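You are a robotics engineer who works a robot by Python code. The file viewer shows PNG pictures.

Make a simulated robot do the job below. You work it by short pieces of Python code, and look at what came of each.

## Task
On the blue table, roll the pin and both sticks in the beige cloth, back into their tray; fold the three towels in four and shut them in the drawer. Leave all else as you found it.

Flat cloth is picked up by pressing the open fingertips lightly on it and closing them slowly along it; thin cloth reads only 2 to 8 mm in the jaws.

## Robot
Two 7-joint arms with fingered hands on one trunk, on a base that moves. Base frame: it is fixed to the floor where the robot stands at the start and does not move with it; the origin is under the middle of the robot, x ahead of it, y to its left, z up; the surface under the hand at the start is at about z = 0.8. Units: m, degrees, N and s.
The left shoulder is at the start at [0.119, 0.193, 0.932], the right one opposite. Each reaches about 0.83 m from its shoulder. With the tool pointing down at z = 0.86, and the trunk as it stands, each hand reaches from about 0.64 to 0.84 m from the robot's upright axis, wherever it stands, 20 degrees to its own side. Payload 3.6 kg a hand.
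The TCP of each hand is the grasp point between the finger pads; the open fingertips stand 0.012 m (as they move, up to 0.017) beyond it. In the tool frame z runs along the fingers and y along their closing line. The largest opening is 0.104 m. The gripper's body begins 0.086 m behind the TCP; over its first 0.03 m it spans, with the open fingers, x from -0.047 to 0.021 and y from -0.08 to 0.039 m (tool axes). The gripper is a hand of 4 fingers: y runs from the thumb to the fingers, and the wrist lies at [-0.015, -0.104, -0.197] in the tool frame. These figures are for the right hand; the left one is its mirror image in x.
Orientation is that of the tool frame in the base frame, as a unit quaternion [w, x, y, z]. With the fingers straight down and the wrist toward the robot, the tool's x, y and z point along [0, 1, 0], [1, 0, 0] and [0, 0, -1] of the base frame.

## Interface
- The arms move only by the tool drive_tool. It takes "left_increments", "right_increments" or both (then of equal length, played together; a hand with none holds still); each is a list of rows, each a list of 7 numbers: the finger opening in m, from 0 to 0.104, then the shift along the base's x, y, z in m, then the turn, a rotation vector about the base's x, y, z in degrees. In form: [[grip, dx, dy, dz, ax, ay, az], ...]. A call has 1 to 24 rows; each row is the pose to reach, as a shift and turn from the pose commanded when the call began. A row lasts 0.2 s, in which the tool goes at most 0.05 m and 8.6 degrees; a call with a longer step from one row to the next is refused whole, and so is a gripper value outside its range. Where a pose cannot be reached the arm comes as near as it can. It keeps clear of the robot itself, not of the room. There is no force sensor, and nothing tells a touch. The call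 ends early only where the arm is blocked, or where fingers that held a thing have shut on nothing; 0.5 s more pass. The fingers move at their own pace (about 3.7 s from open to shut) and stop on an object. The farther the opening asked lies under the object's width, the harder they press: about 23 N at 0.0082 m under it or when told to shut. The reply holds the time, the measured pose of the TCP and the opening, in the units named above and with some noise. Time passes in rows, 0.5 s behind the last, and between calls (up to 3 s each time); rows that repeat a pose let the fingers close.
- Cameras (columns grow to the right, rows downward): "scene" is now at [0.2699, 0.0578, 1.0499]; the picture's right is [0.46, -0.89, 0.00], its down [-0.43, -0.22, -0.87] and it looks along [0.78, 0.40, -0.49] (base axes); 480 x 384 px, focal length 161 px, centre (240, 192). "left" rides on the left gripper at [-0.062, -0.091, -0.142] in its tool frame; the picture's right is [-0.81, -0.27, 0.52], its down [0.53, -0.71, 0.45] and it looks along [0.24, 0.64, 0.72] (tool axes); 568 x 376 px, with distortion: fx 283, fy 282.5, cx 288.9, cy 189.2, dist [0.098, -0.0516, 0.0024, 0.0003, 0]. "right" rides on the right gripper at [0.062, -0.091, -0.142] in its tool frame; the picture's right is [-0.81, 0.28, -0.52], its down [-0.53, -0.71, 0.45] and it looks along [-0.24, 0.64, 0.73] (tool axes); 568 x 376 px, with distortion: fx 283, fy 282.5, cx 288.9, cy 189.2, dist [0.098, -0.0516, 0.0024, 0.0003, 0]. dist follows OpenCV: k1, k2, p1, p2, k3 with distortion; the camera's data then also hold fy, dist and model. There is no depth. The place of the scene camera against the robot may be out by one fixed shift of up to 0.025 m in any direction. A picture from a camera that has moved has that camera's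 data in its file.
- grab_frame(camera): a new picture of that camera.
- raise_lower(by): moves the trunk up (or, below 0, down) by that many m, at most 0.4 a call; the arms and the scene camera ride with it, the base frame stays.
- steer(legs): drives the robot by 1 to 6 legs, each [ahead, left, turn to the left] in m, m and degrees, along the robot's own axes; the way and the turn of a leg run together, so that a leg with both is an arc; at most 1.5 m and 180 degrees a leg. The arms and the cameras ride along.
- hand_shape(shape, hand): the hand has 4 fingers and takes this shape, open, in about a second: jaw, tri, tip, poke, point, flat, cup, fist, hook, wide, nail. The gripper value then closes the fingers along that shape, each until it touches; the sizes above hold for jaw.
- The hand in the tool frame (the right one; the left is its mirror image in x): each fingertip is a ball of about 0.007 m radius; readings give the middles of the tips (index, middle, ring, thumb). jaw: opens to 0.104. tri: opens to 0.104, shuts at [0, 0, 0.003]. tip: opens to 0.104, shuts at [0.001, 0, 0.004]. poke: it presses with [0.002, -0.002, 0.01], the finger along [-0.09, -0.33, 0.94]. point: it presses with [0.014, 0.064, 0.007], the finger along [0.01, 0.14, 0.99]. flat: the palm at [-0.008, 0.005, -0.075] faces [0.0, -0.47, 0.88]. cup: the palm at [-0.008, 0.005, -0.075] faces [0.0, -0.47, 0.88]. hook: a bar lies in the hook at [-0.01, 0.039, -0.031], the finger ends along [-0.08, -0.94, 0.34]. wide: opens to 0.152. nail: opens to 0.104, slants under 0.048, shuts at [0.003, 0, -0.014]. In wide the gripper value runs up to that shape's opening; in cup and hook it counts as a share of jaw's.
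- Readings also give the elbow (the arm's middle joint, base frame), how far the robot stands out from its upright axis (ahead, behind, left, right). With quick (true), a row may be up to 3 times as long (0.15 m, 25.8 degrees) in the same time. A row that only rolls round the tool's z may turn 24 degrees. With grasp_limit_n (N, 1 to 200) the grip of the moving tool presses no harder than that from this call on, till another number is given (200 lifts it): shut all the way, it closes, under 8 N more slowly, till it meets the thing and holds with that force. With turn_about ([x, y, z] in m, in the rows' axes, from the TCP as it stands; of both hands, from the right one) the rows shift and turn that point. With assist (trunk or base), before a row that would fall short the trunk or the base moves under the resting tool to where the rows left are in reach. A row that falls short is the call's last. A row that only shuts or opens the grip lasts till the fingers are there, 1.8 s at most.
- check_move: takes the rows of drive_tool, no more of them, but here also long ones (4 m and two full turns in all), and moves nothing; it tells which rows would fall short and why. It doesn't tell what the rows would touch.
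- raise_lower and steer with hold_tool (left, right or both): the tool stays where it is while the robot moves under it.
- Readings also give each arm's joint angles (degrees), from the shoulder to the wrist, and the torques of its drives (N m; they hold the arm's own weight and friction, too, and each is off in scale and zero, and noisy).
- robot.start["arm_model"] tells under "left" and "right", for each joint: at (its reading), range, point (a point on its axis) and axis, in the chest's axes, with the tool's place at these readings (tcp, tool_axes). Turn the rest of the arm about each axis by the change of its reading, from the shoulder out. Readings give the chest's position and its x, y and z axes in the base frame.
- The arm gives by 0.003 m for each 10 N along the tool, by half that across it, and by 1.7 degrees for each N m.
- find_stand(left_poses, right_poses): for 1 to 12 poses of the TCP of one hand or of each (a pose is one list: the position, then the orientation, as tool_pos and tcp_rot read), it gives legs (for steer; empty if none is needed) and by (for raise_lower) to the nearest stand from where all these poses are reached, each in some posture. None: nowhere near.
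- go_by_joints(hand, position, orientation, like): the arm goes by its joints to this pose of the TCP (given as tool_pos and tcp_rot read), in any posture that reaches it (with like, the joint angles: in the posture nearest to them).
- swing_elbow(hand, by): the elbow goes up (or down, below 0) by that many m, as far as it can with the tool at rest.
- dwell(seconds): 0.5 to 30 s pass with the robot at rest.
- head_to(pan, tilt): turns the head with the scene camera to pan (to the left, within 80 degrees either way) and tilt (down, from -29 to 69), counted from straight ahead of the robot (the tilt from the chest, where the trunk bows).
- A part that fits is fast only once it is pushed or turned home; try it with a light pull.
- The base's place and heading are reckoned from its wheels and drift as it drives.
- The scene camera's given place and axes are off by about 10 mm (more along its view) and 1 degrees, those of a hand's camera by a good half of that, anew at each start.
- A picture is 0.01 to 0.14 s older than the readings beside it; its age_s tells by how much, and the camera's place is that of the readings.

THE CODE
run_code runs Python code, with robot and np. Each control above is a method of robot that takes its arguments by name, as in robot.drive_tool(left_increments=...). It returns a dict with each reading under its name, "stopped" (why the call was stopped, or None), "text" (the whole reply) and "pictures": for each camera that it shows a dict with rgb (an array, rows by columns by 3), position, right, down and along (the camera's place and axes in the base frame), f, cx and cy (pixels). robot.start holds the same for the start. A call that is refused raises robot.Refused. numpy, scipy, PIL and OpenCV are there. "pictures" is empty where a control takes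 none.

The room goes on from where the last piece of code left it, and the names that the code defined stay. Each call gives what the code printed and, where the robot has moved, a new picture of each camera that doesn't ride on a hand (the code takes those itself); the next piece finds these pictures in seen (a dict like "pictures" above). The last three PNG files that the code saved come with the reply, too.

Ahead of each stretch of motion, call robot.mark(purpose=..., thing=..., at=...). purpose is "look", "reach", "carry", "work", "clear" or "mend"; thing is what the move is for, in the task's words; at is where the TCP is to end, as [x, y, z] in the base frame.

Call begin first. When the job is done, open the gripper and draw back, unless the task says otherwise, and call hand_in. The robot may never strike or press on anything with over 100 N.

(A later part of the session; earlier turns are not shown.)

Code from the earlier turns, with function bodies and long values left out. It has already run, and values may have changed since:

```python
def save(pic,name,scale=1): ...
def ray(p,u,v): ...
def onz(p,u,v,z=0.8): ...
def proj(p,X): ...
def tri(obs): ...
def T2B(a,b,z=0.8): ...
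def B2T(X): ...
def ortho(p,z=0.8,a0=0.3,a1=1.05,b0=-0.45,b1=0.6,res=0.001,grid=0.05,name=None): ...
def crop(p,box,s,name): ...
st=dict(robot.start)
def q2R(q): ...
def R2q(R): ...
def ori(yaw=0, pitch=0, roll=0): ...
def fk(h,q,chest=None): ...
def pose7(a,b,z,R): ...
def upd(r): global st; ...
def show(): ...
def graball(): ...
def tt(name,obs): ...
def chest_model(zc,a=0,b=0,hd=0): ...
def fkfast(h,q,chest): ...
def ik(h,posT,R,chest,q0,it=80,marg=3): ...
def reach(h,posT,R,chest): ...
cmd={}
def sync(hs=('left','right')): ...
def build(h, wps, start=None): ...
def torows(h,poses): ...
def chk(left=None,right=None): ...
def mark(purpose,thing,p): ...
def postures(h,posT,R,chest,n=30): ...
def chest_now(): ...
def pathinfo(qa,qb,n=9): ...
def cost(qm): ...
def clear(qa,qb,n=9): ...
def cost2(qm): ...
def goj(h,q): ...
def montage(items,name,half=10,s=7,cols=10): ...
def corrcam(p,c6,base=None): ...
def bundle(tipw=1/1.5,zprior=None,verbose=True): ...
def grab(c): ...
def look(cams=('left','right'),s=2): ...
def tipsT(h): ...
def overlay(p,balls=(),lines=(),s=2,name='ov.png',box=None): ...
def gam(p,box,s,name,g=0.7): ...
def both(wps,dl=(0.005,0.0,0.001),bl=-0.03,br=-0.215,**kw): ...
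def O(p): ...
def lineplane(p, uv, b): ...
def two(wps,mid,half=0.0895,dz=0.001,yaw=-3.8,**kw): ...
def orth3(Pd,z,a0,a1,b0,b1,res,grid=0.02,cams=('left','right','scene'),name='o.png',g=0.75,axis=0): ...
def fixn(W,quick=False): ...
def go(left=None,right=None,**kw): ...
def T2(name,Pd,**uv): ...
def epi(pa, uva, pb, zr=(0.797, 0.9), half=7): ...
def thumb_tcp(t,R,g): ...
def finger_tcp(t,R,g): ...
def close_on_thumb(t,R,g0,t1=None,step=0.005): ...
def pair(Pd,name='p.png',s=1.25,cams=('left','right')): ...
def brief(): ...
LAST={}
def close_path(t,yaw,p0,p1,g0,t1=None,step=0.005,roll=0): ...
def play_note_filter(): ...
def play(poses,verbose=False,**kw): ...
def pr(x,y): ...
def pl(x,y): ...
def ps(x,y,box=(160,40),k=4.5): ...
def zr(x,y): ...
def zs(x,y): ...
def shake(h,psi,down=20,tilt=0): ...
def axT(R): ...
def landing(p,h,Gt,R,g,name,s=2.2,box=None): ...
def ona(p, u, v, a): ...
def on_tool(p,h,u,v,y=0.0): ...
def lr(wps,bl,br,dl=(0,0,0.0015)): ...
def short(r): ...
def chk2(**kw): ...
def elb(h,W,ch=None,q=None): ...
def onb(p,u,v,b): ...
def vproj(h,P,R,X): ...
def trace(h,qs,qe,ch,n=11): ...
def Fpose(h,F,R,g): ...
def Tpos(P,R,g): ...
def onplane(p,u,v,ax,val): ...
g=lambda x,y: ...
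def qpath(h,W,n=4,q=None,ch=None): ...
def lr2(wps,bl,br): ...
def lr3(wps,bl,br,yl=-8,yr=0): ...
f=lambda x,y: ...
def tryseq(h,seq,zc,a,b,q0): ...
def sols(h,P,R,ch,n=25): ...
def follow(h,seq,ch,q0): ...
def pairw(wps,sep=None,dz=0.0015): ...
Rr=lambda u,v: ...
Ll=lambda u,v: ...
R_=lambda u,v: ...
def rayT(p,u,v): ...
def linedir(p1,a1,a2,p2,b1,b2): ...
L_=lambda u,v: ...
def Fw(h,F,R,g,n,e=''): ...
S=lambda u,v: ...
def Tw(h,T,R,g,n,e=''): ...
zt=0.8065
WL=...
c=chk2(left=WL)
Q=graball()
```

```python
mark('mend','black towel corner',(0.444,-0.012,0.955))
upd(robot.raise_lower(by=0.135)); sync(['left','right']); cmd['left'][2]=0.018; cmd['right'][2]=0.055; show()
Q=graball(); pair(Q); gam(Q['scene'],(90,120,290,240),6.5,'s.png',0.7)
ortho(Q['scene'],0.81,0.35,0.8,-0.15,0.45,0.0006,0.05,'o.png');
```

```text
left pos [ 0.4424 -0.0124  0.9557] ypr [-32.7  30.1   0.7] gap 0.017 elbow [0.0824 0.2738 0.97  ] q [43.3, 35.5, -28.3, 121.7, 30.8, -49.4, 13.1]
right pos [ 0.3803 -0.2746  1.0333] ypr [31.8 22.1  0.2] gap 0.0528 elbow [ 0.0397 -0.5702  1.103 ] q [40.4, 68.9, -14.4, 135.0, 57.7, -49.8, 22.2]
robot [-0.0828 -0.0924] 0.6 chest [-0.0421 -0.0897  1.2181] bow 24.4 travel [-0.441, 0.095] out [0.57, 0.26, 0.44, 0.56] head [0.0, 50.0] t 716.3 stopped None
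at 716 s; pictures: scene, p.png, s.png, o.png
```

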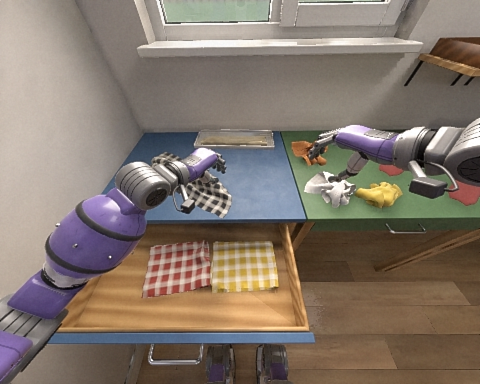

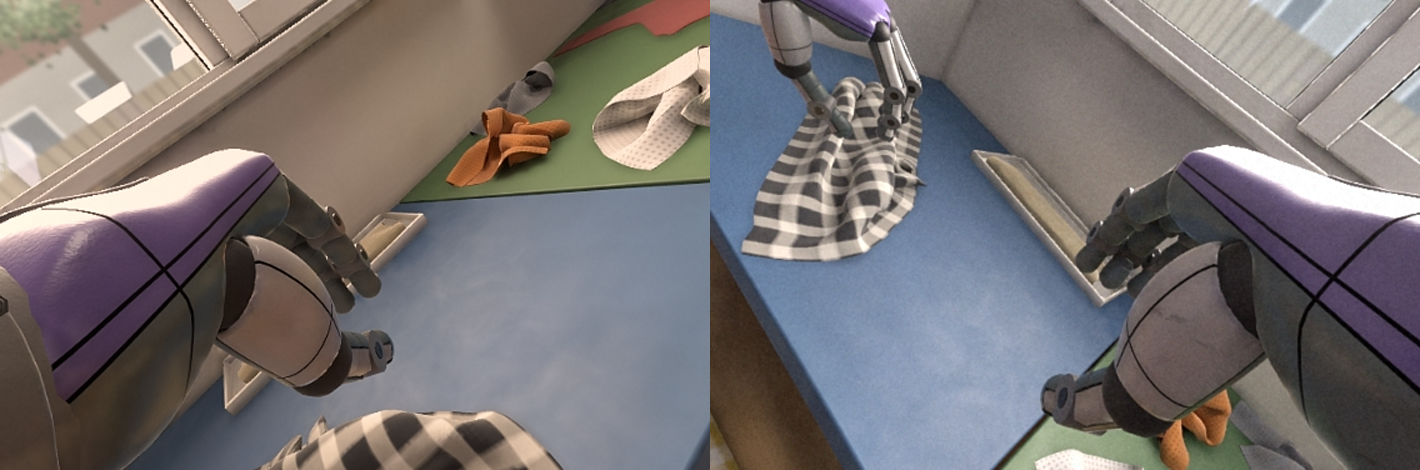

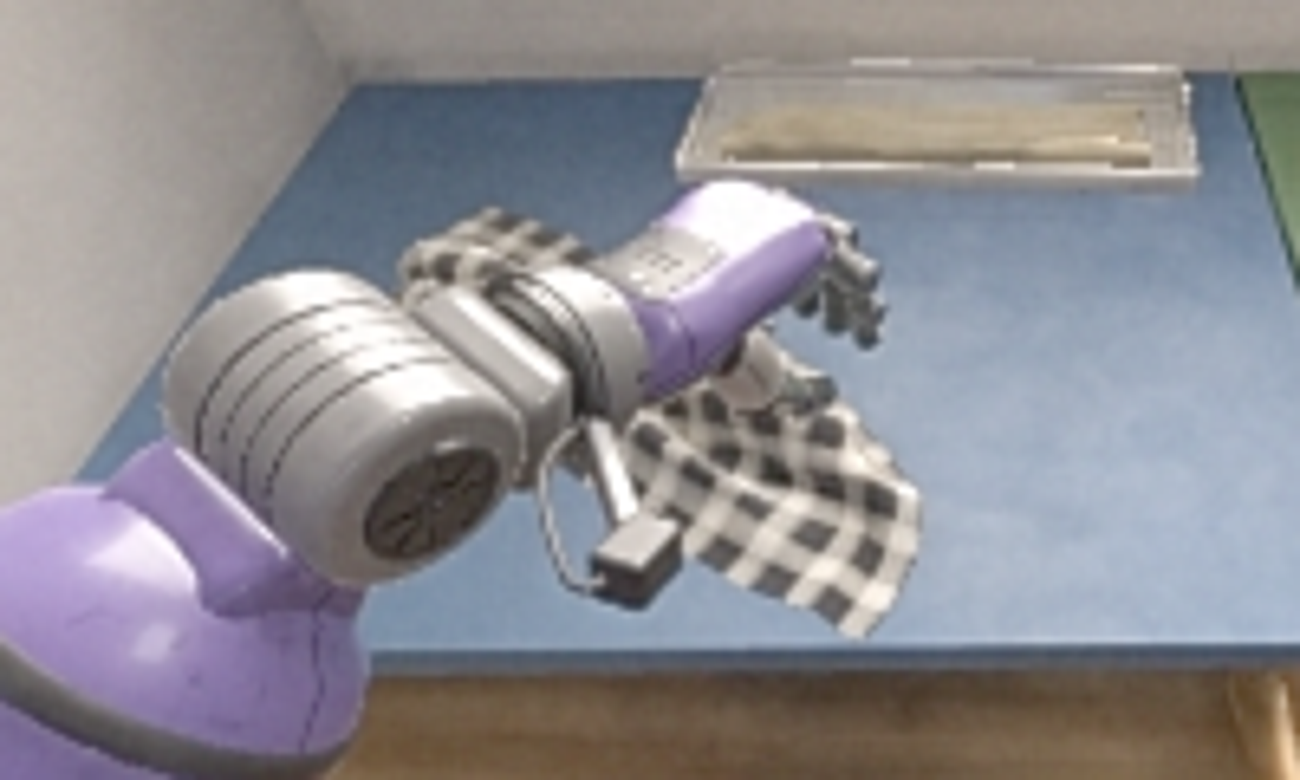

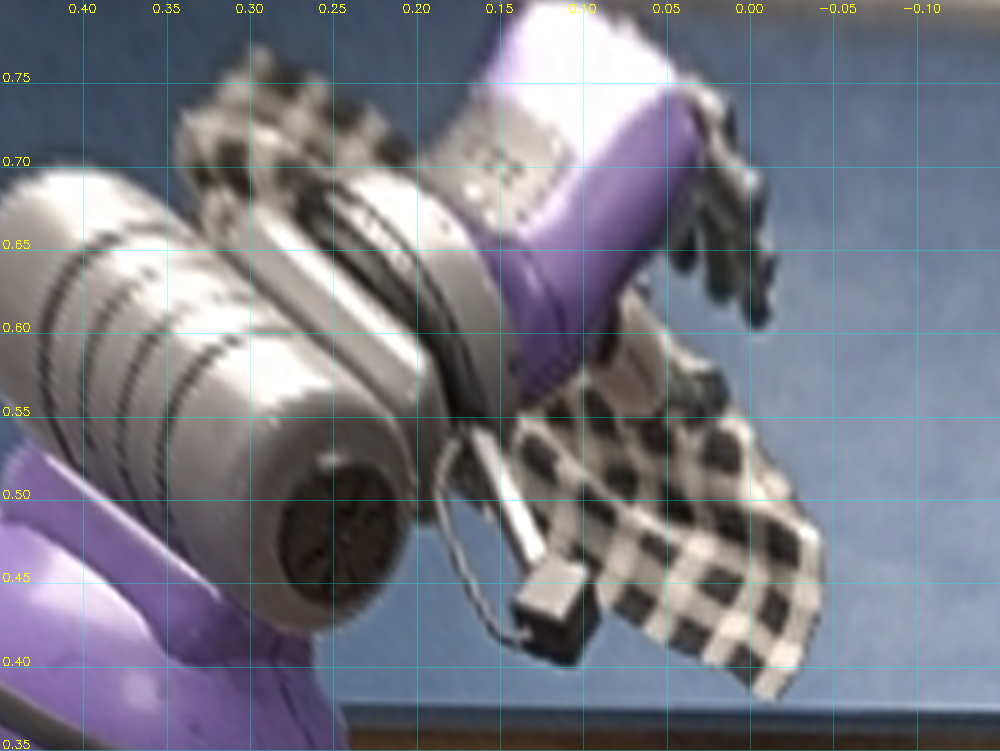

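```python
E1=tt('E1',[(Q['scene'],90+860/6.5,120+637/6.5),(Q['right'],32/1.25,251/1.25)])
RR=ori(-4,50); Fa,Fb=float(E1[0])+0.035,float(E1[1])+0.016
WR=[Fw('right',(0.41,-0.17,0.98),ori(14,38),0.075,5,'i'),Fw('right',(Fa-0.006,Fb-0.01,0.885),RR,0.075,5,''),Fw('right',(Fa,Fb,0.82),RR,0.075,3,''),Fw('right',(Fa,Fb,0.806),RR,0.075,2,''),Fw('right',(0.381,Fb-0.008,0.806),RR,0.036,8,'g')]
WL=[((0.43,0.12,0.97),ori(-18,22),0.018,5,'i'),((0.45,0.26,0.98),ori(-5,14),0.018,5,'o'),(None,None,0.018,3,''),(None,None,0.018,2,''),(None,None,0.018,8,'')]
qpath('right',WR,1); qpath('left',WL[:2],1); c=chk2(left=WL,right=WR); print(c)
if c.startswith('every'):
    mark('reach','black towel corner',WR[-1][0])
    go(left=WL,right=WR); brief(); print(tipsT('right').round(4))
    Q=graball(); gam(Q['right'],(0,0,468,376),2.4,'r.png',0.6); gam(Q['left'],(150,0,568,376),2.6,'l.png',0.6); gam(Q['scene'],(90,120,290,240),6.5,'s.png',0.7)
```

```text
E1 [ 0.382  -0.0141  0.8068] [0.0012 0.0012]
[ 0.375 -0.185  0.956] 0.0 [ 21.  33. -27. 140. -12. -53.  39.] [-0.01 -0.44  0.94]
[ 0.379 -0.012  0.853] 0.0 [ 14. -11. -42.  95. -97. -44.  81.] [-0.06 -0.2   0.91]
[ 0.385 -0.002  0.788] 0.0 [  20.  -11.  -43.   78. -104.  -49.   99.] [-0.03 -0.21  0.91]
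[ 0.385 -0.002  0.774] 0.0 [  21.  -10.  -44.   74. -106.  -51.  102.] [-0.02 -0.21  0.91]
[ 0.361 -0.011  0.789] 0.0 [  16.   -8.  -44.   82. -105.  -50.   98.] [-0.05 -0.22  0.9 ]
[0.43 0.12 0.97] 0.0 [ 37.  49. -14. 126.  37. -58.  22.] [0.05 0.34 1.01]
[0.45 0.26 0.98] 0.0 [ 38.  61.  -6. 113.  50. -60.  20.] [0.04 0.37 1.07]
every row is in reach
left [0.4509 0.2602 0.9809] gap 0.017 err [0.9 0.2 0.9] elb [0.04 0.37 1.06]
right [ 0.3619 -0.0105  0.791 ] gap 0.0362 err [0.4 0.2 1.6] elb [ 0.02 -0.26  0.9 ]
[[ 0.3813 -0.0055  0.8075]
 [ 0.3802 -0.023   0.8073]
 [ 0.3757 -0.0402  0.8093]
 [ 0.347  -0.0098  0.7695]]
at 722 s; pictures: scene, r.png, l.png, s.png
```

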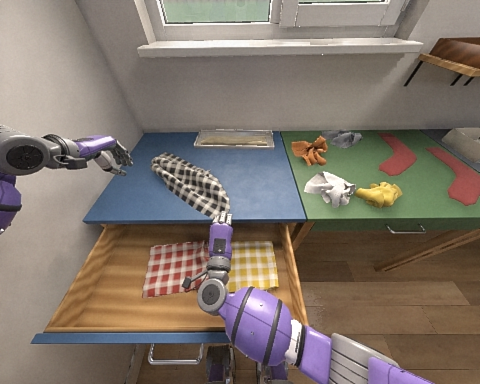

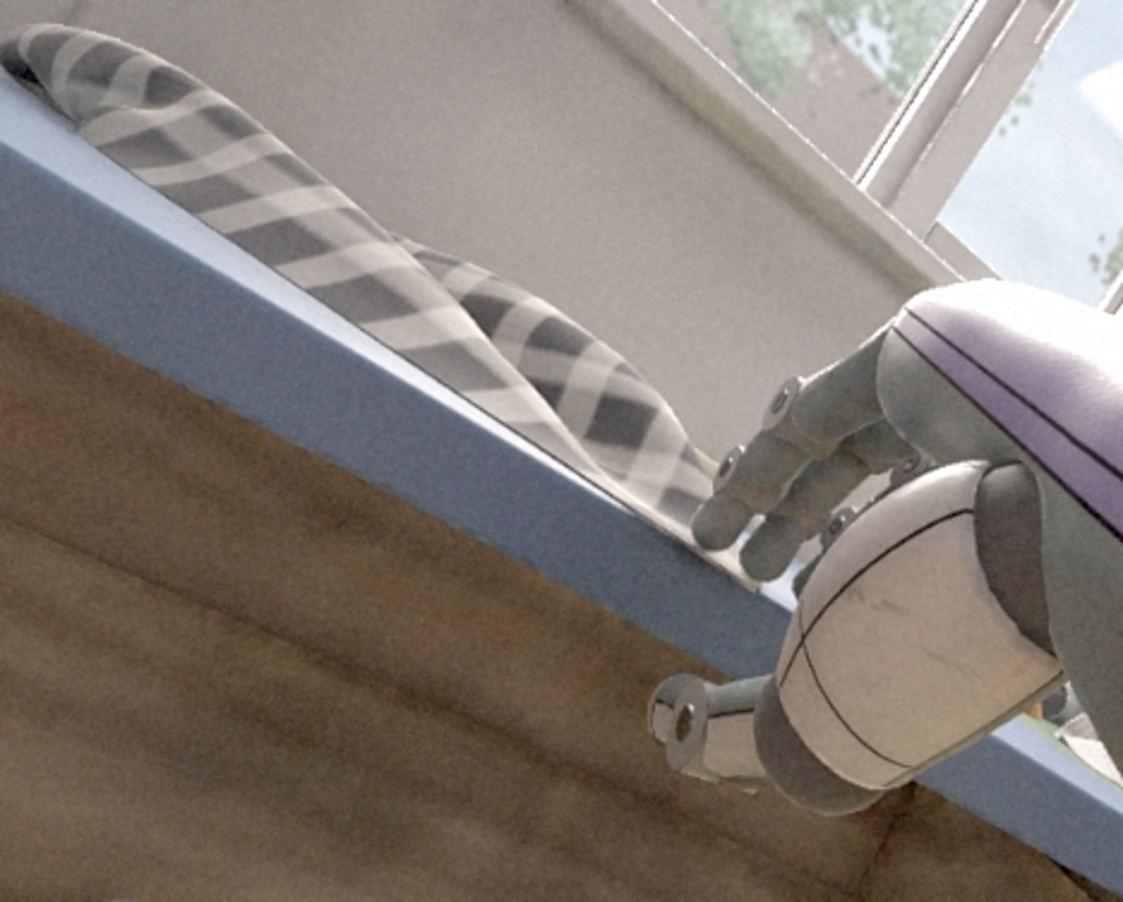

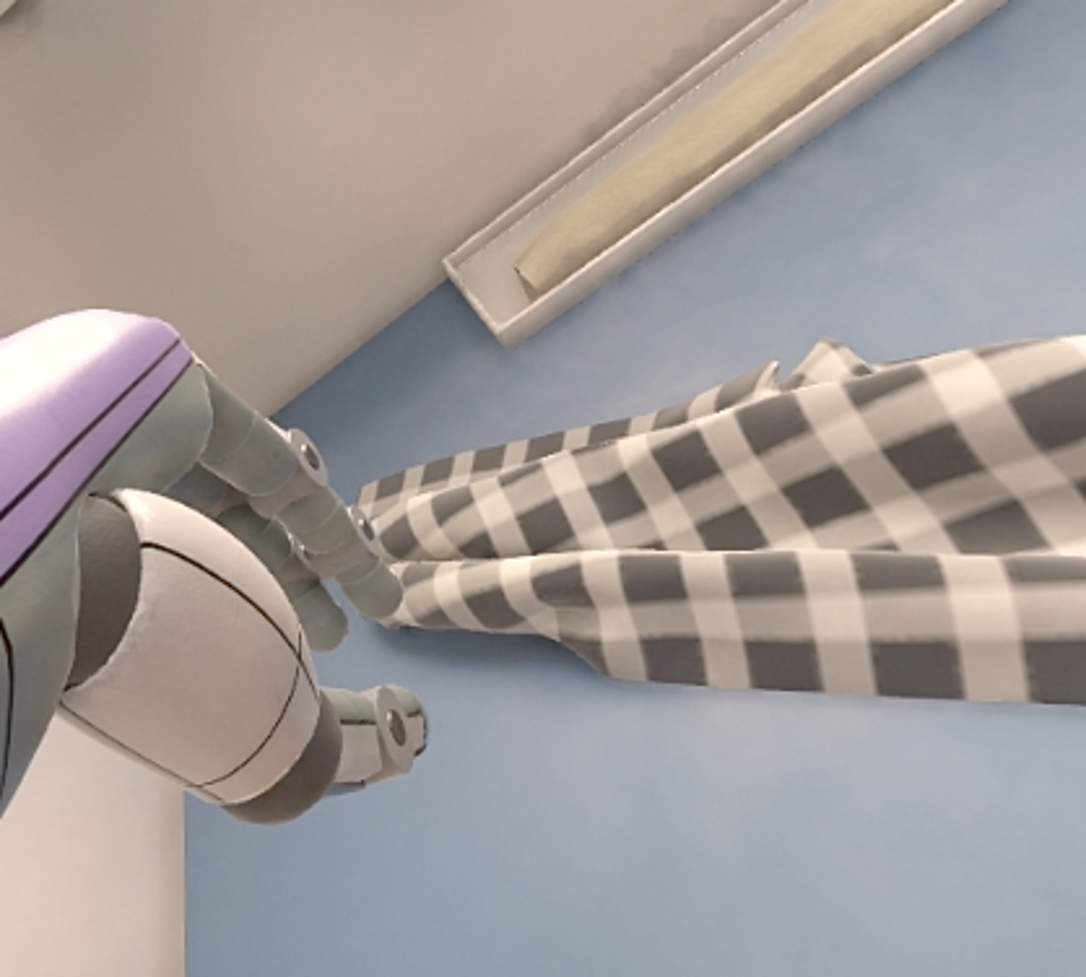

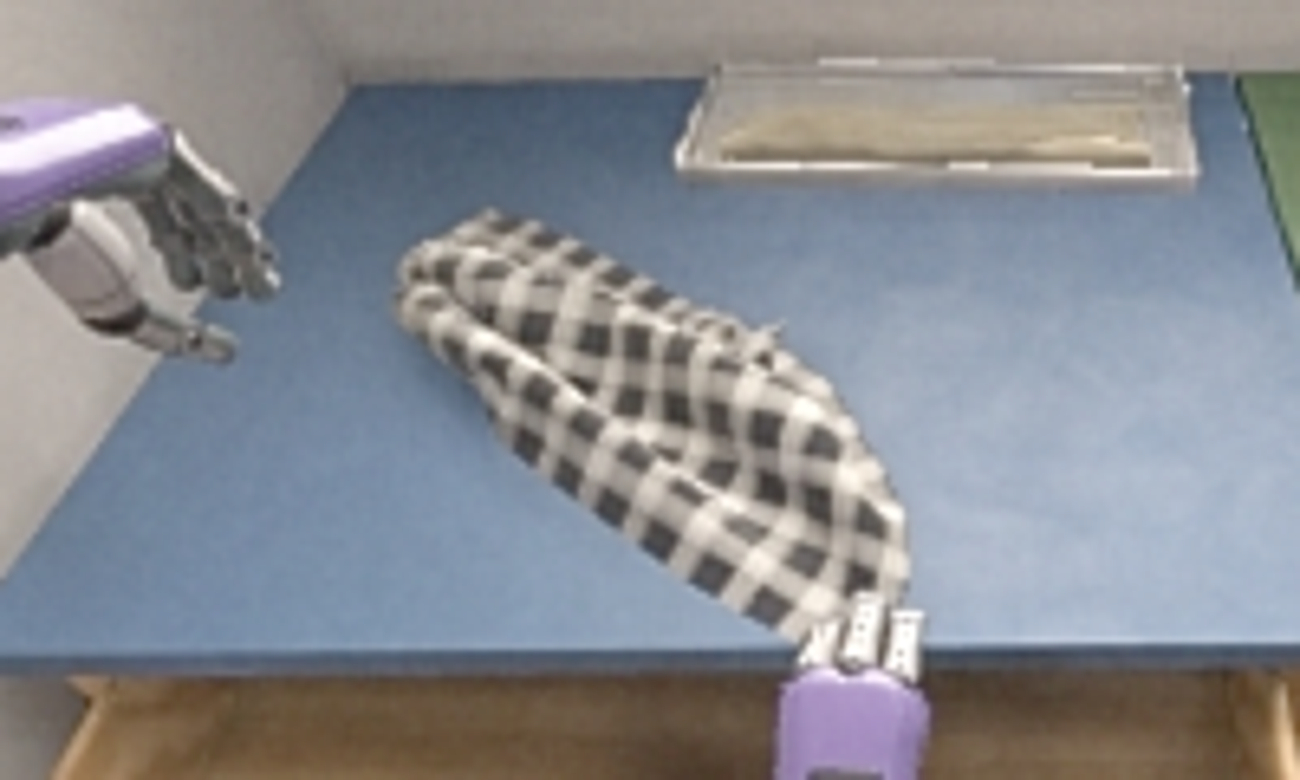

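```python
Fb2=Fb-0.008
WR=[Fw('right',(0.377,Fb2,0.806),RR,0.012,4,'g'),Fw('right',(0.376,Fb2,0.8062),RR,0.0,3,'g'),Fw('right',(0.376,Fb2,0.8062),RR,0.0,2,''),((0.385,-0.02,0.875),ori(-2,46),0.0,3,'io')]
go(right=WR,grasp_limit_n=14); brief(); print(tipsT('right').round(4))
Q=graball(); gam(Q['right'],(100,100,468,376),3,'r.png',0.7)
ch=chest_now()
for p in (15,25,35):
    for pos in ((0.55,-0.03,1.32),(0.55,-0.03,1.35)):
        q,e,el=ik('right',pos,ori(5,p),ch,[108,6,-58,94,-7,-77,59]); print(p,pos,round(e,3),q.round())
```

```text
left [0.4509 0.2602 0.9808] gap 0.017 err [0.9 0.2 0.8] elb [0.04 0.37 1.06]
right [ 0.3851 -0.0201  0.877 ] gap 0.0 err [ 0.1 -0.1  2. ] elb [ 0.03 -0.28  0.9 ]
[[ 0.3907 -0.0145  0.8762]
 [ 0.3883 -0.0303  0.8742]
 [ 0.384  -0.0481  0.8772]
 [ 0.3842 -0.0211  0.8724]]
15 (0.55, -0.03, 1.32) 0.0 [125.  -5. -44.  59.  32. -97.  38.]
15 (0.55, -0.03, 1.35) 0.0 [130.  -7. -43.  52.  33. -96.  35.]
25 (0.55, -0.03, 1.32) 0.0 [120.  -1. -46.  74.  26. -95.  43.]
25 (0.55, -0.03, 1.35) 0.0 [124.  -2. -45.  68.  27. -95.  40.]
35 (0.55, -0.03, 1.32) 0.0 [115.   3. -49.  85.  19. -92.  47.]
35 (0.55, -0.03, 1.35) 0.0 [119.   1. -47.  80.  21. -92.  45.]
at 725 s; pictures: scene, r.png
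```

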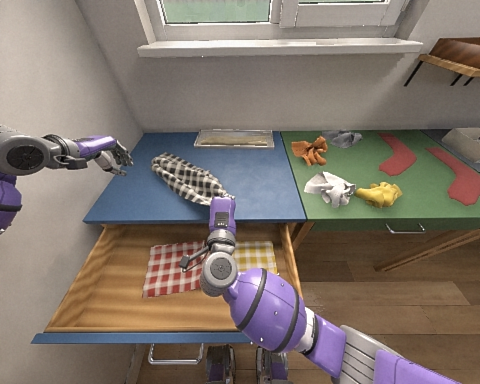

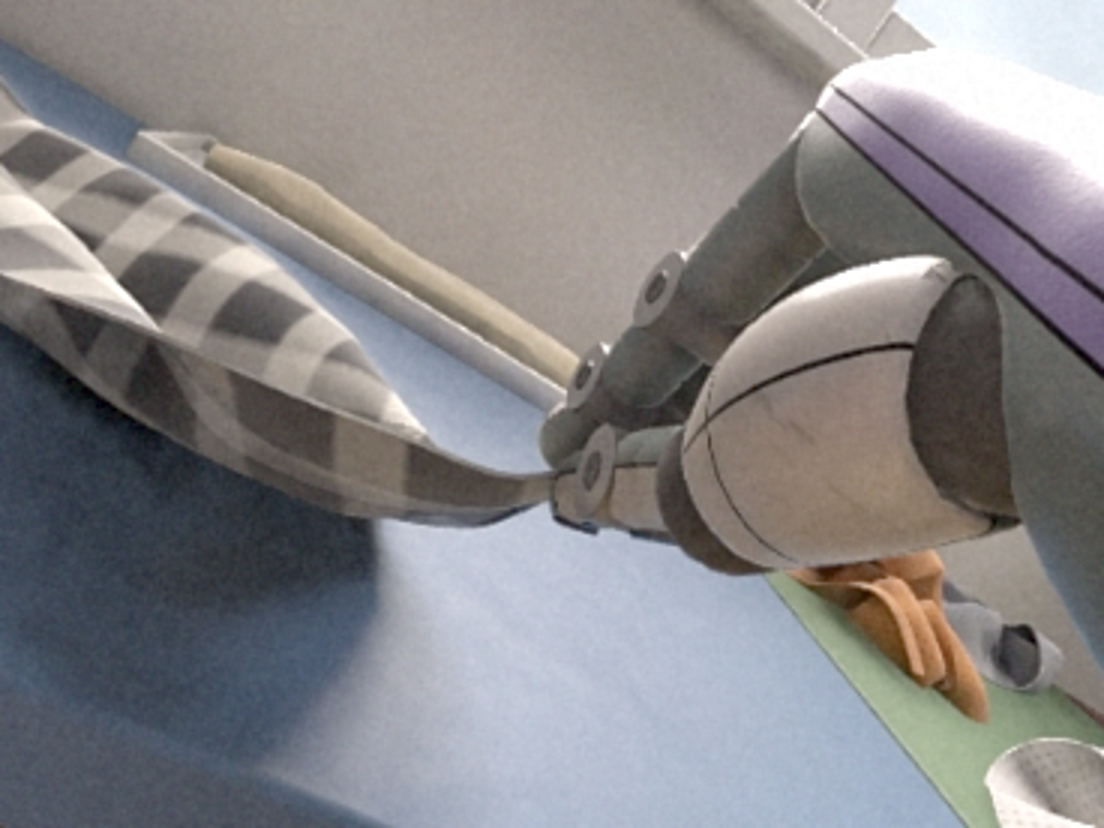

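```python
WR=[((0.46,0.0,1.0),ori(3,42),0.0,4,'i'),((0.53,-0.01,1.19),ori(6,34),0.0,6,''),((0.555,-0.02,1.345),ori(5,25),0.0,6,'o')]
WL=[((0.44,0.26,0.98),ori(0,14,-15),0.05,4,'i'),((0.43,0.24,0.97),ori(22,10,-45),0.05,6,''),((0.42,0.21,0.95),shake('left',-50,16),0.05,6,'o')]
qpath('right',WR,1); qpath('left',WL,1); c=chk2(left=WL,right=WR); print(c)
if c.startswith('every'):
    mark('carry','black towel corner',WR[-1][0])
    go(left=WL,right=WR); upd(robot.dwell(seconds=0.8)); show()
    Q=graball(); gam(Q['right'],(100,100,468,376),2.4,'r.png',0.6); gam(Q['left'],(150,0,568,376),2.6,'l.png',0.6); gam(Q['scene'],(150,0,300,210),5,'s.png',0.65)
```

```text
[0.46 0.   1.  ] 0.0 [ 46.  -5. -49. 108. -42. -70.  45.] [ 0.11 -0.23  0.93]
[ 0.53 -0.01  1.19] 0.0 [ 78. -17. -28.  98. -18. -88.  22.] [ 0.23 -0.17  1.06]
[ 0.555 -0.02   1.345] 0.0 [114. -20. -16.  66.  -6. -97.  21.] [ 0.27 -0.17  1.24]
[0.44 0.26 0.98] 0.0 [ 30.  59.   3. 111.  59. -56.  25.] [0.02 0.37 1.06]
[0.43 0.24 0.97] 0.0 [ 18.  45.  15. 115.  54. -51.  49.] [-0.02  0.33  0.99]
[0.42 0.21 0.95] 0.0 [ 10.  27.  18. 114.  62. -33.  49.] [-0.07  0.25  0.94]
every row is in reach
left pos [0.4206 0.2104 0.9507] ypr [ 40.3  -0.4 -73.8] gap 0.0486 elbow [-0.063   0.2412  0.933 ] q [11.1, 24.6, 19.8, 113.6, 62.4, -35.1, 46.9]
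right pos [ 0.5549 -0.0202  1.3463] ypr [ 5.  25.2  0.1] gap 0.0 elbow [ 0.2766 -0.2515  1.298 ] q [126.8, -1.1, -51.7, 65.8, 33.0, -90.9, 44.5]
robot [-0.0828 -0.0924] 0.6 chest [-0.0427 -0.0897  1.2202] bow 24.1 travel [-0.441, 0.095] out [0.67, 0.26, 0.46, 0.26] head [0.0, 50.0] t 729.5 stopped None
at 730 s; pictures: scene, r.png, l.png, s.png
```

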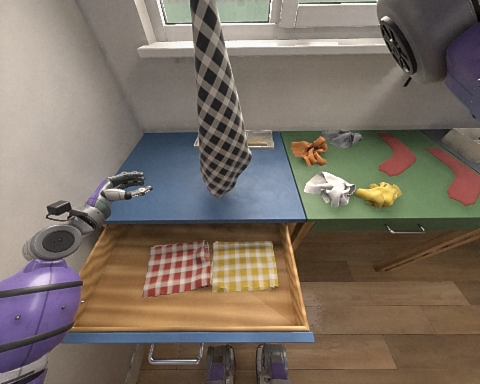

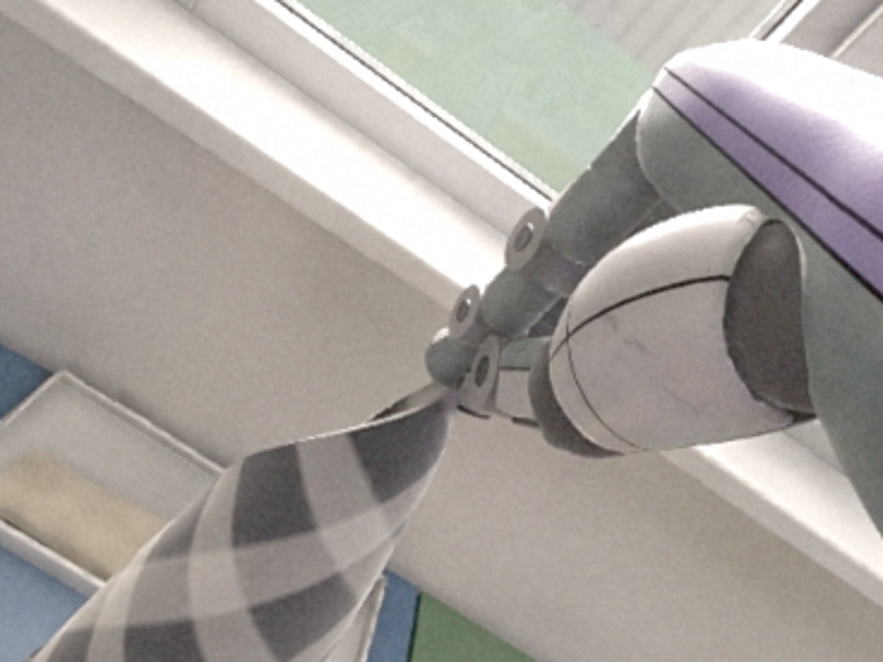

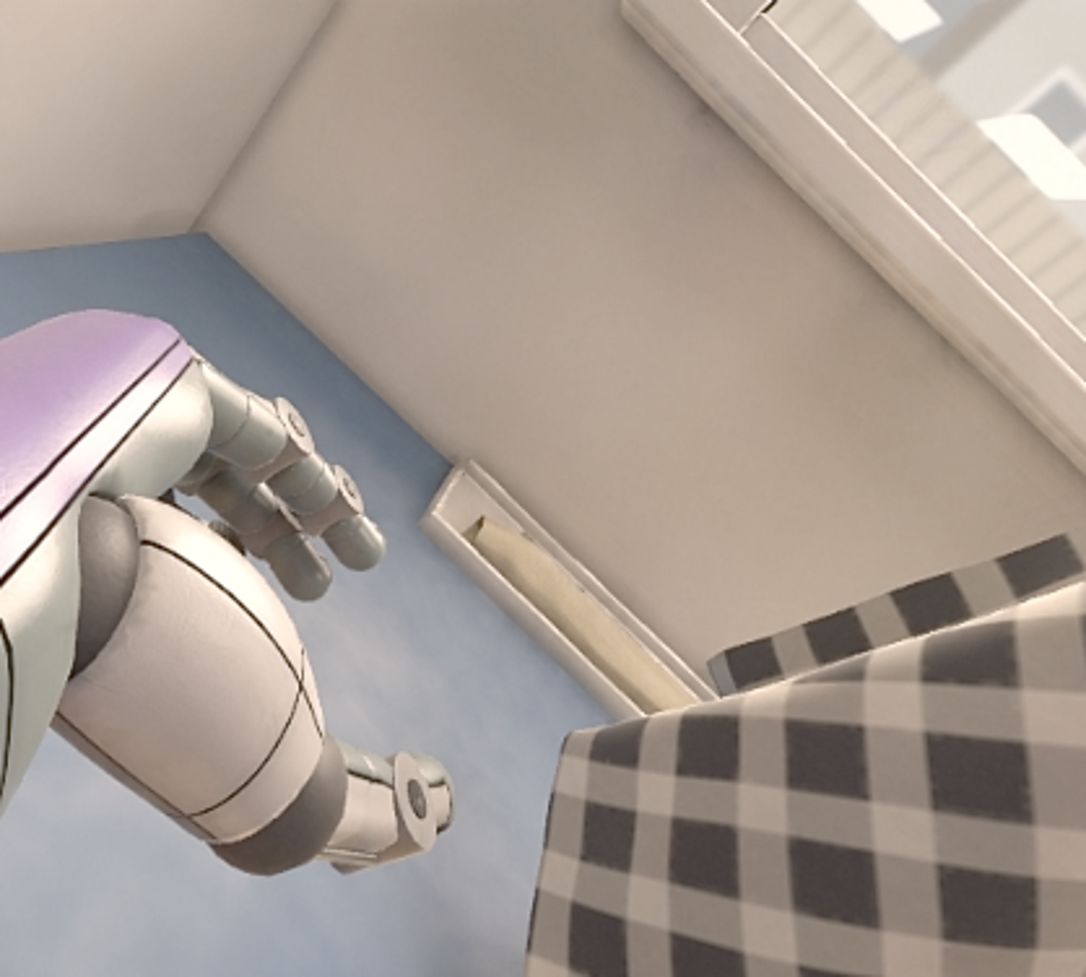

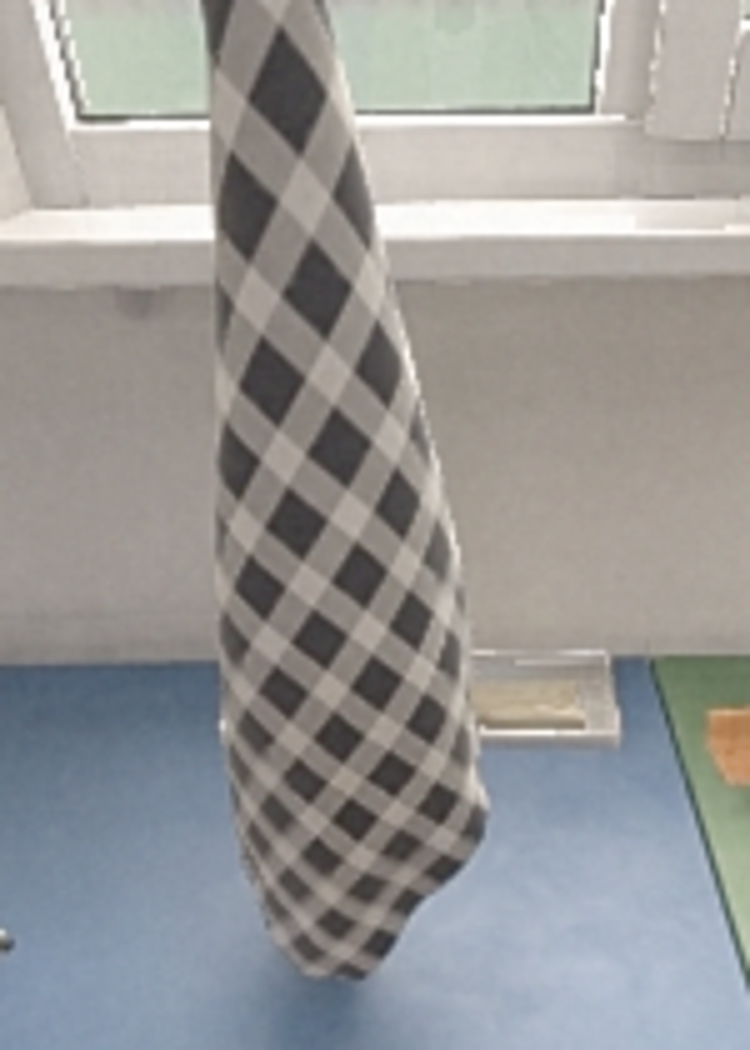

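```python
Q=graball()
brief()
gam(Q['scene'],(0,0,480,384),2,'s.png',0.7)
```

```text
left [0.4206 0.2104 0.9507] gap 0.0486 err [0.6 0.4 0.7] elb [-0.06  0.24  0.93]
right [ 0.5549 -0.0202  1.3463] gap 0.0 err [-0.1 -0.2  1.3] elb [ 0.28 -0.25  1.3 ]
at 734 s; pictures: s.png
```

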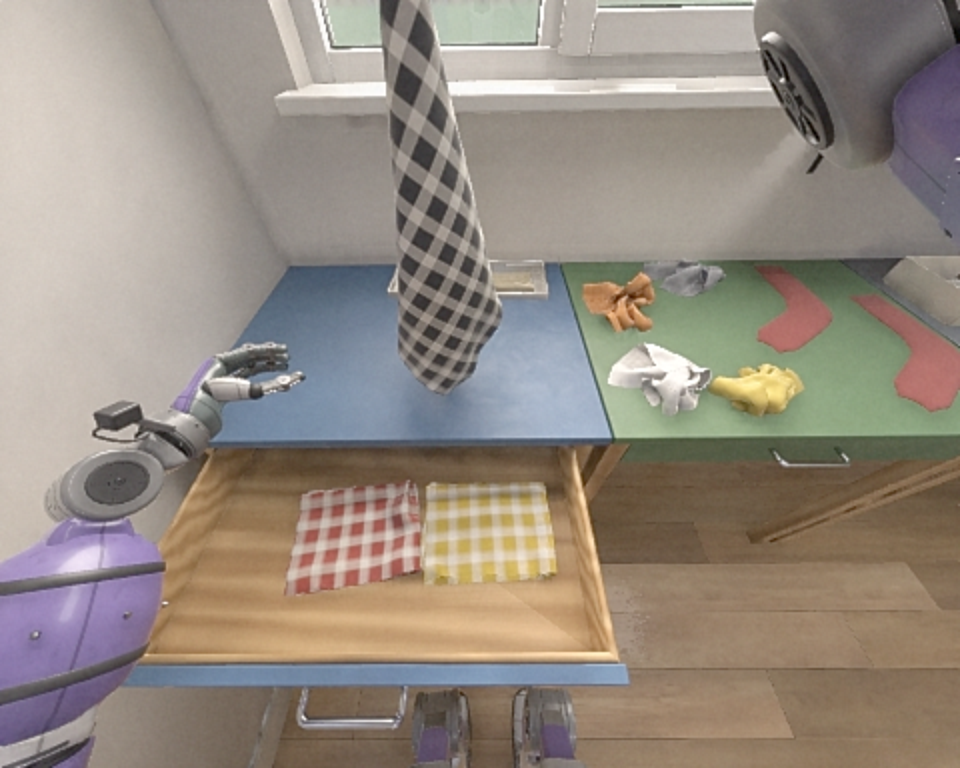

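```python
show()
pair(Q)
W=[((0.47,0.04,1.345),ori(10,35),0,4,'i'),((0.41,0.08,1.31),ori(15,45),0,4,'o')]
print(chk2(right=W)); print(elb('right',W))
```

```text
left pos [0.4206 0.2104 0.9507] ypr [ 40.3  -0.4 -73.8] gap 0.0486 elbow [-0.063   0.2412  0.933 ] q [11.1, 24.6, 19.8, 113.6, 62.4, -35.1, 46.9]
right pos [ 0.5549 -0.0202  1.3463] ypr [ 5.  25.2  0.1] gap 0.0 elbow [ 0.2766 -0.2515  1.298 ] q [126.8, -1.1, -51.7, 65.8, 33.0, -90.9, 44.5]
robot [-0.0828 -0.0924] 0.6 chest [-0.0427 -0.0897  1.2202] bow 24.1 travel [-0.441, 0.095] out [0.67, 0.26, 0.46, 0.26] head [0.0, 50.0] t 729.5 stopped None
every row is in reach
[(0.0, -0.25, 89), (0.0, -0.24, 106)]
at 736 s; pictures: scene, p.png
```

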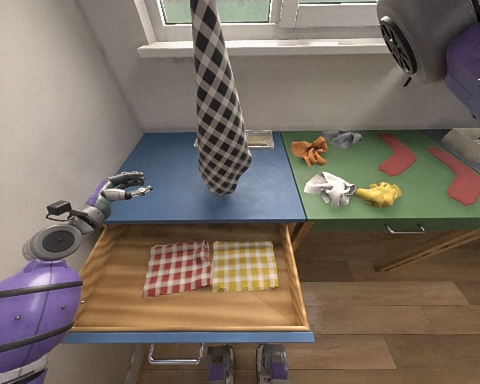

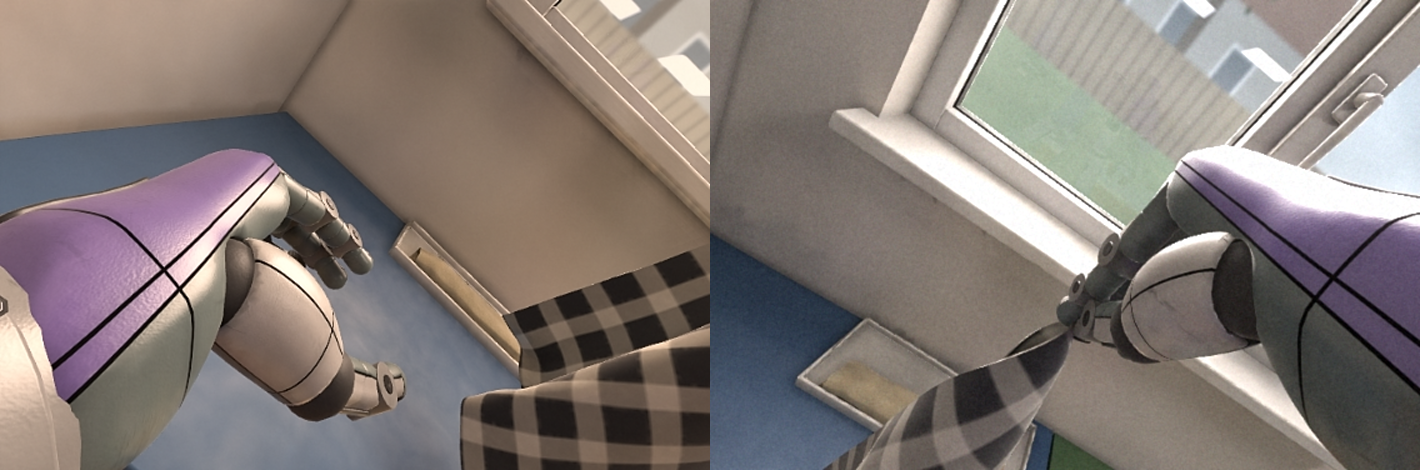

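```python
WR=[((0.47,0.04,1.35),ori(10,35),0,5,'i'),((0.405,0.08,1.34),ori(15,45),0,4),((0.40,0.08,1.295),ori(15,45),0,3,'o')]
WL=[((0.37,0.24,0.95),shake('left',-25,30,0),0.05,5,'i'),((0.33,0.25,0.94),ori(14,50,-20),0.05,4),((0.32,0.25,0.93),ori(14,50),0.05,3,'o')]
print(chk2(left=WL,right=WR)); print(elb('left',WL),elb('right',WR))
for w in WL: print(np.degrees((w[1]*cmd['left'][1].inv()).magnitude()))
```

```text
every row is in reach
[(0.0, 0.13, 134), (0.0, 0.18, 132), (0.0, 0.18, 133)] [(0.0, -0.24, 88), (0.0, -0.23, 103), (0.0, -0.24, 109)]
28.59855558396033
62.17983842979465
80.6347784098746
at 736 s; pictures: scene
```

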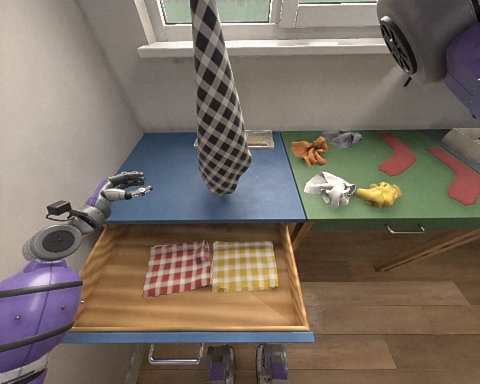

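```python
mark('work','black checked towel',(0.40,0.08,1.295))
WL=[((0.39,0.235,0.95),ori(30,18,-48),0.05,5,'i'),((0.36,0.25,0.94),ori(18,40,-18),0.05,5),((0.345,0.25,0.93),ori(14,50),0.05,3,'o')]
print(elb('left',WL))
go(left=WL,right=WR); brief()
Q=graball(); gam(Q['scene'],(100,60,340,340),3,'s.png',0.7); pair(Q)
```

```text
[(0.0, 0.24, 127), (0.0, 0.21, 133), (0.0, 0.18, 131)]
left [0.3461 0.251  0.9313] gap 0.0486 err [1.1 1.  1.3] elb [-0.15  0.18  0.94]
right [0.4    0.08   1.2964] gap 0.0 err [0.  0.  1.4] elb [ 0.28 -0.25  1.27]
at 740 s; pictures: scene, s.png, p.png
```

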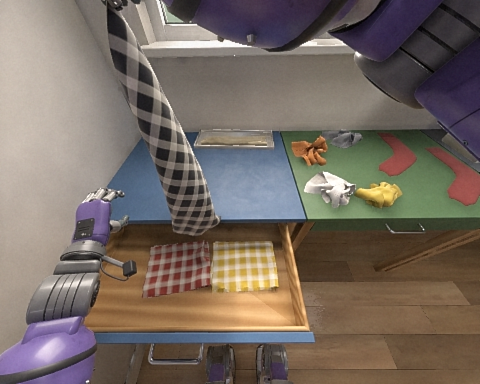

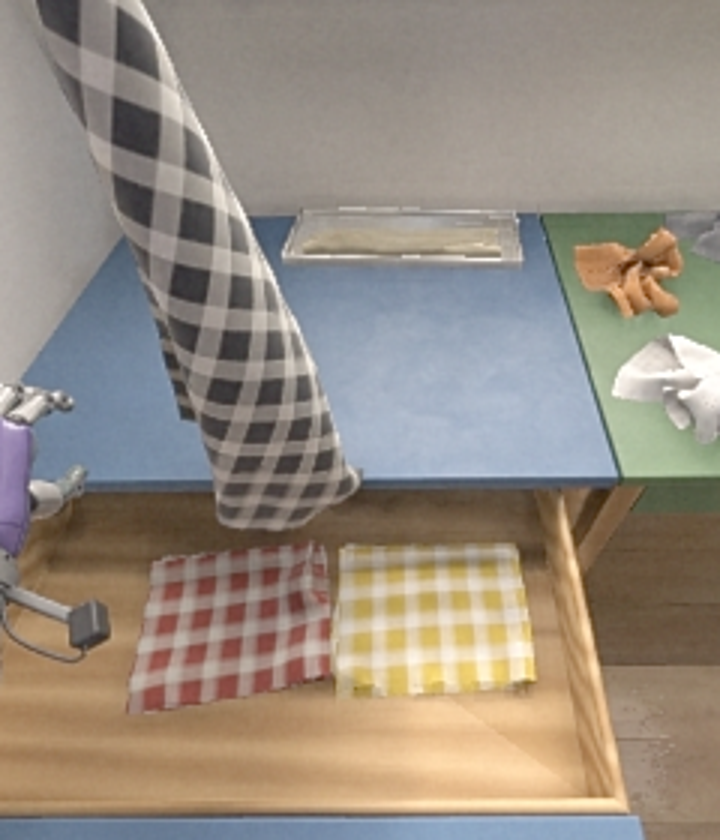

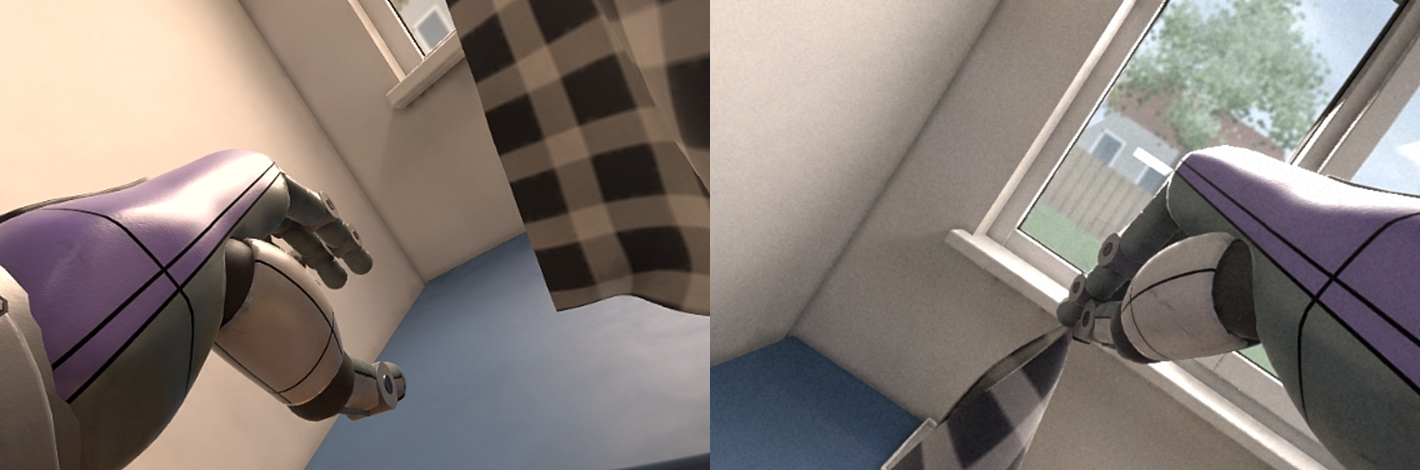

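```python
mark('work','black checked towel',(0.605,0.015,1.195))
WR=[((0.48,0.055,1.265),ori(12,40),0,4,'i'),((0.56,0.03,1.22),ori(8,35),0,4),((0.605,0.015,1.195),ori(6,32),0,3,'o')]
go(right=WR); brief()
Q=graball(); gam(Q['scene'],(130,100,310,280),5,'s.png',0.7); pair(Q)
```

```text
left [0.346  0.2509 0.9312] gap 0.0486 err [1.  0.9 1.2] elb [-0.15  0.18  0.94]
right [0.6053 0.0152 1.1959] gap 0.0 err [0.3 0.2 0.9] elb [ 0.29 -0.27  1.22]
at 744 s; pictures: scene, s.png, p.png
```

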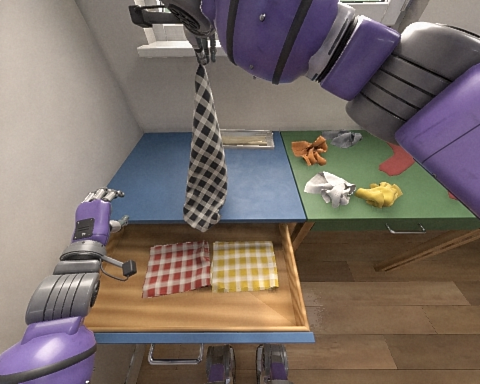

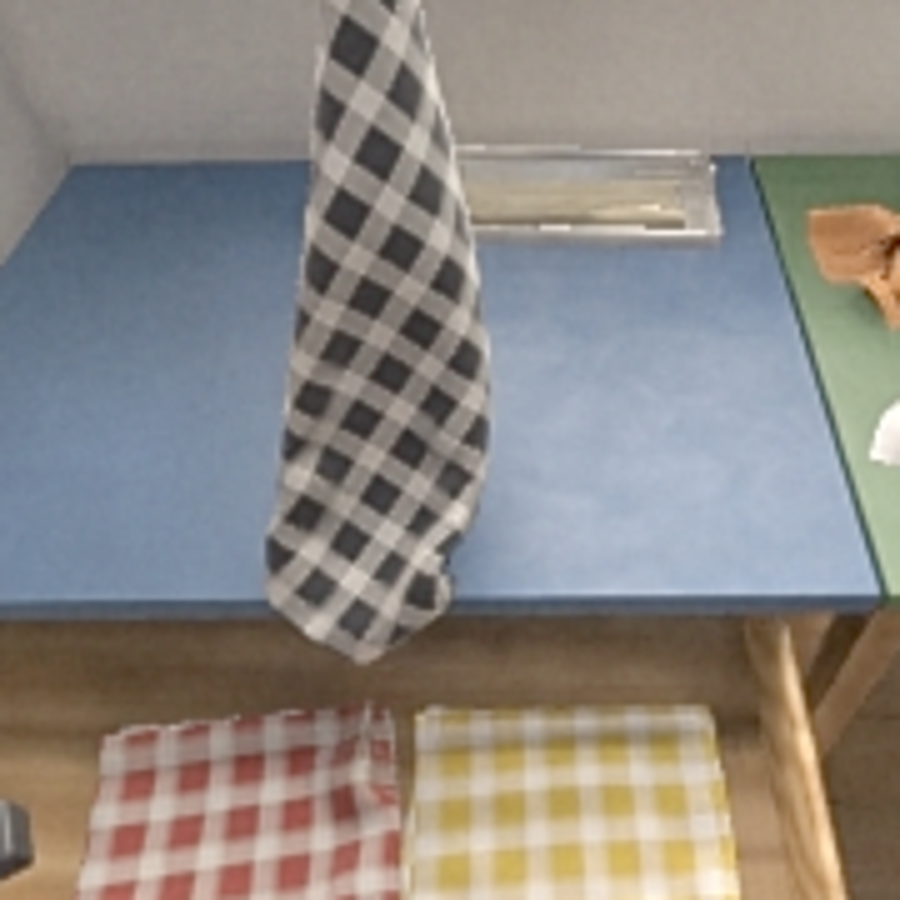

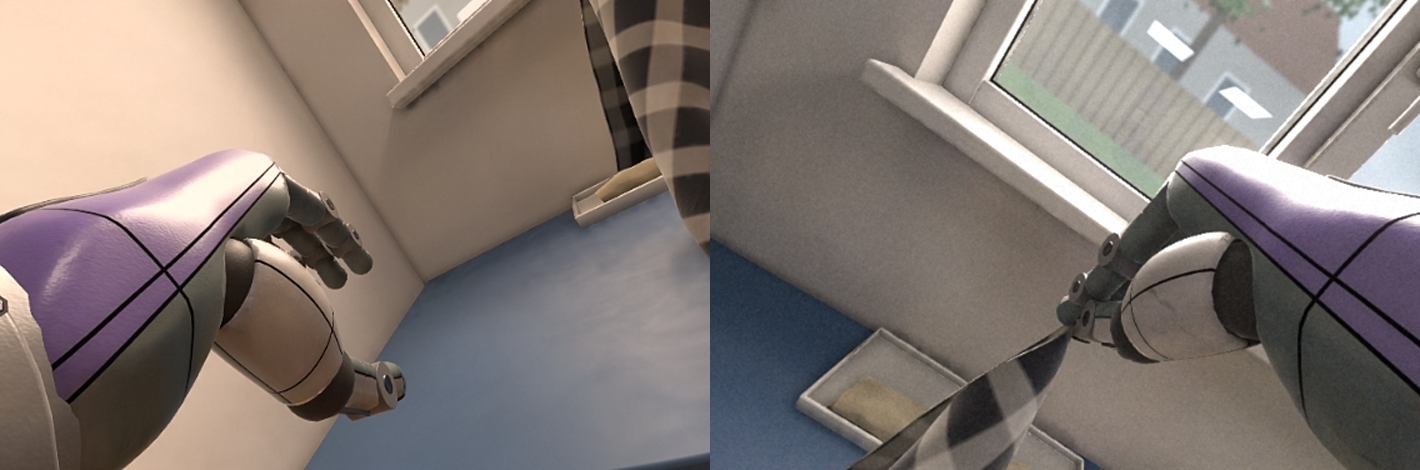

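```python
Q=graball(); p=Q['scene']
for z in (0.805,0.80,0.79,0.78,0.77,0.76): print(z,B2T(onz(p,203,232.4,z)))
print('edge',B2T(onz(p,170,220,0.8)))
ortho(p,0.80,0.28,0.55,-0.05,0.22,0.0003,0.02,'o.png')
gam(p,(170,190,240,245),12,'s.png',0.7)
```

```text
0.805 [0.3289 0.0462 0.805 ]
0.8 [0.3314 0.0475 0.8   ]
0.79 [0.3364 0.0501 0.79  ]
0.78 [0.3413 0.0527 0.78  ]
0.77 [0.3463 0.0553 0.77  ]
0.76 [0.3513 0.0579 0.76  ]
edge [0.381  0.1703 0.8   ]
at 747 s; pictures: o.png, s.png
```

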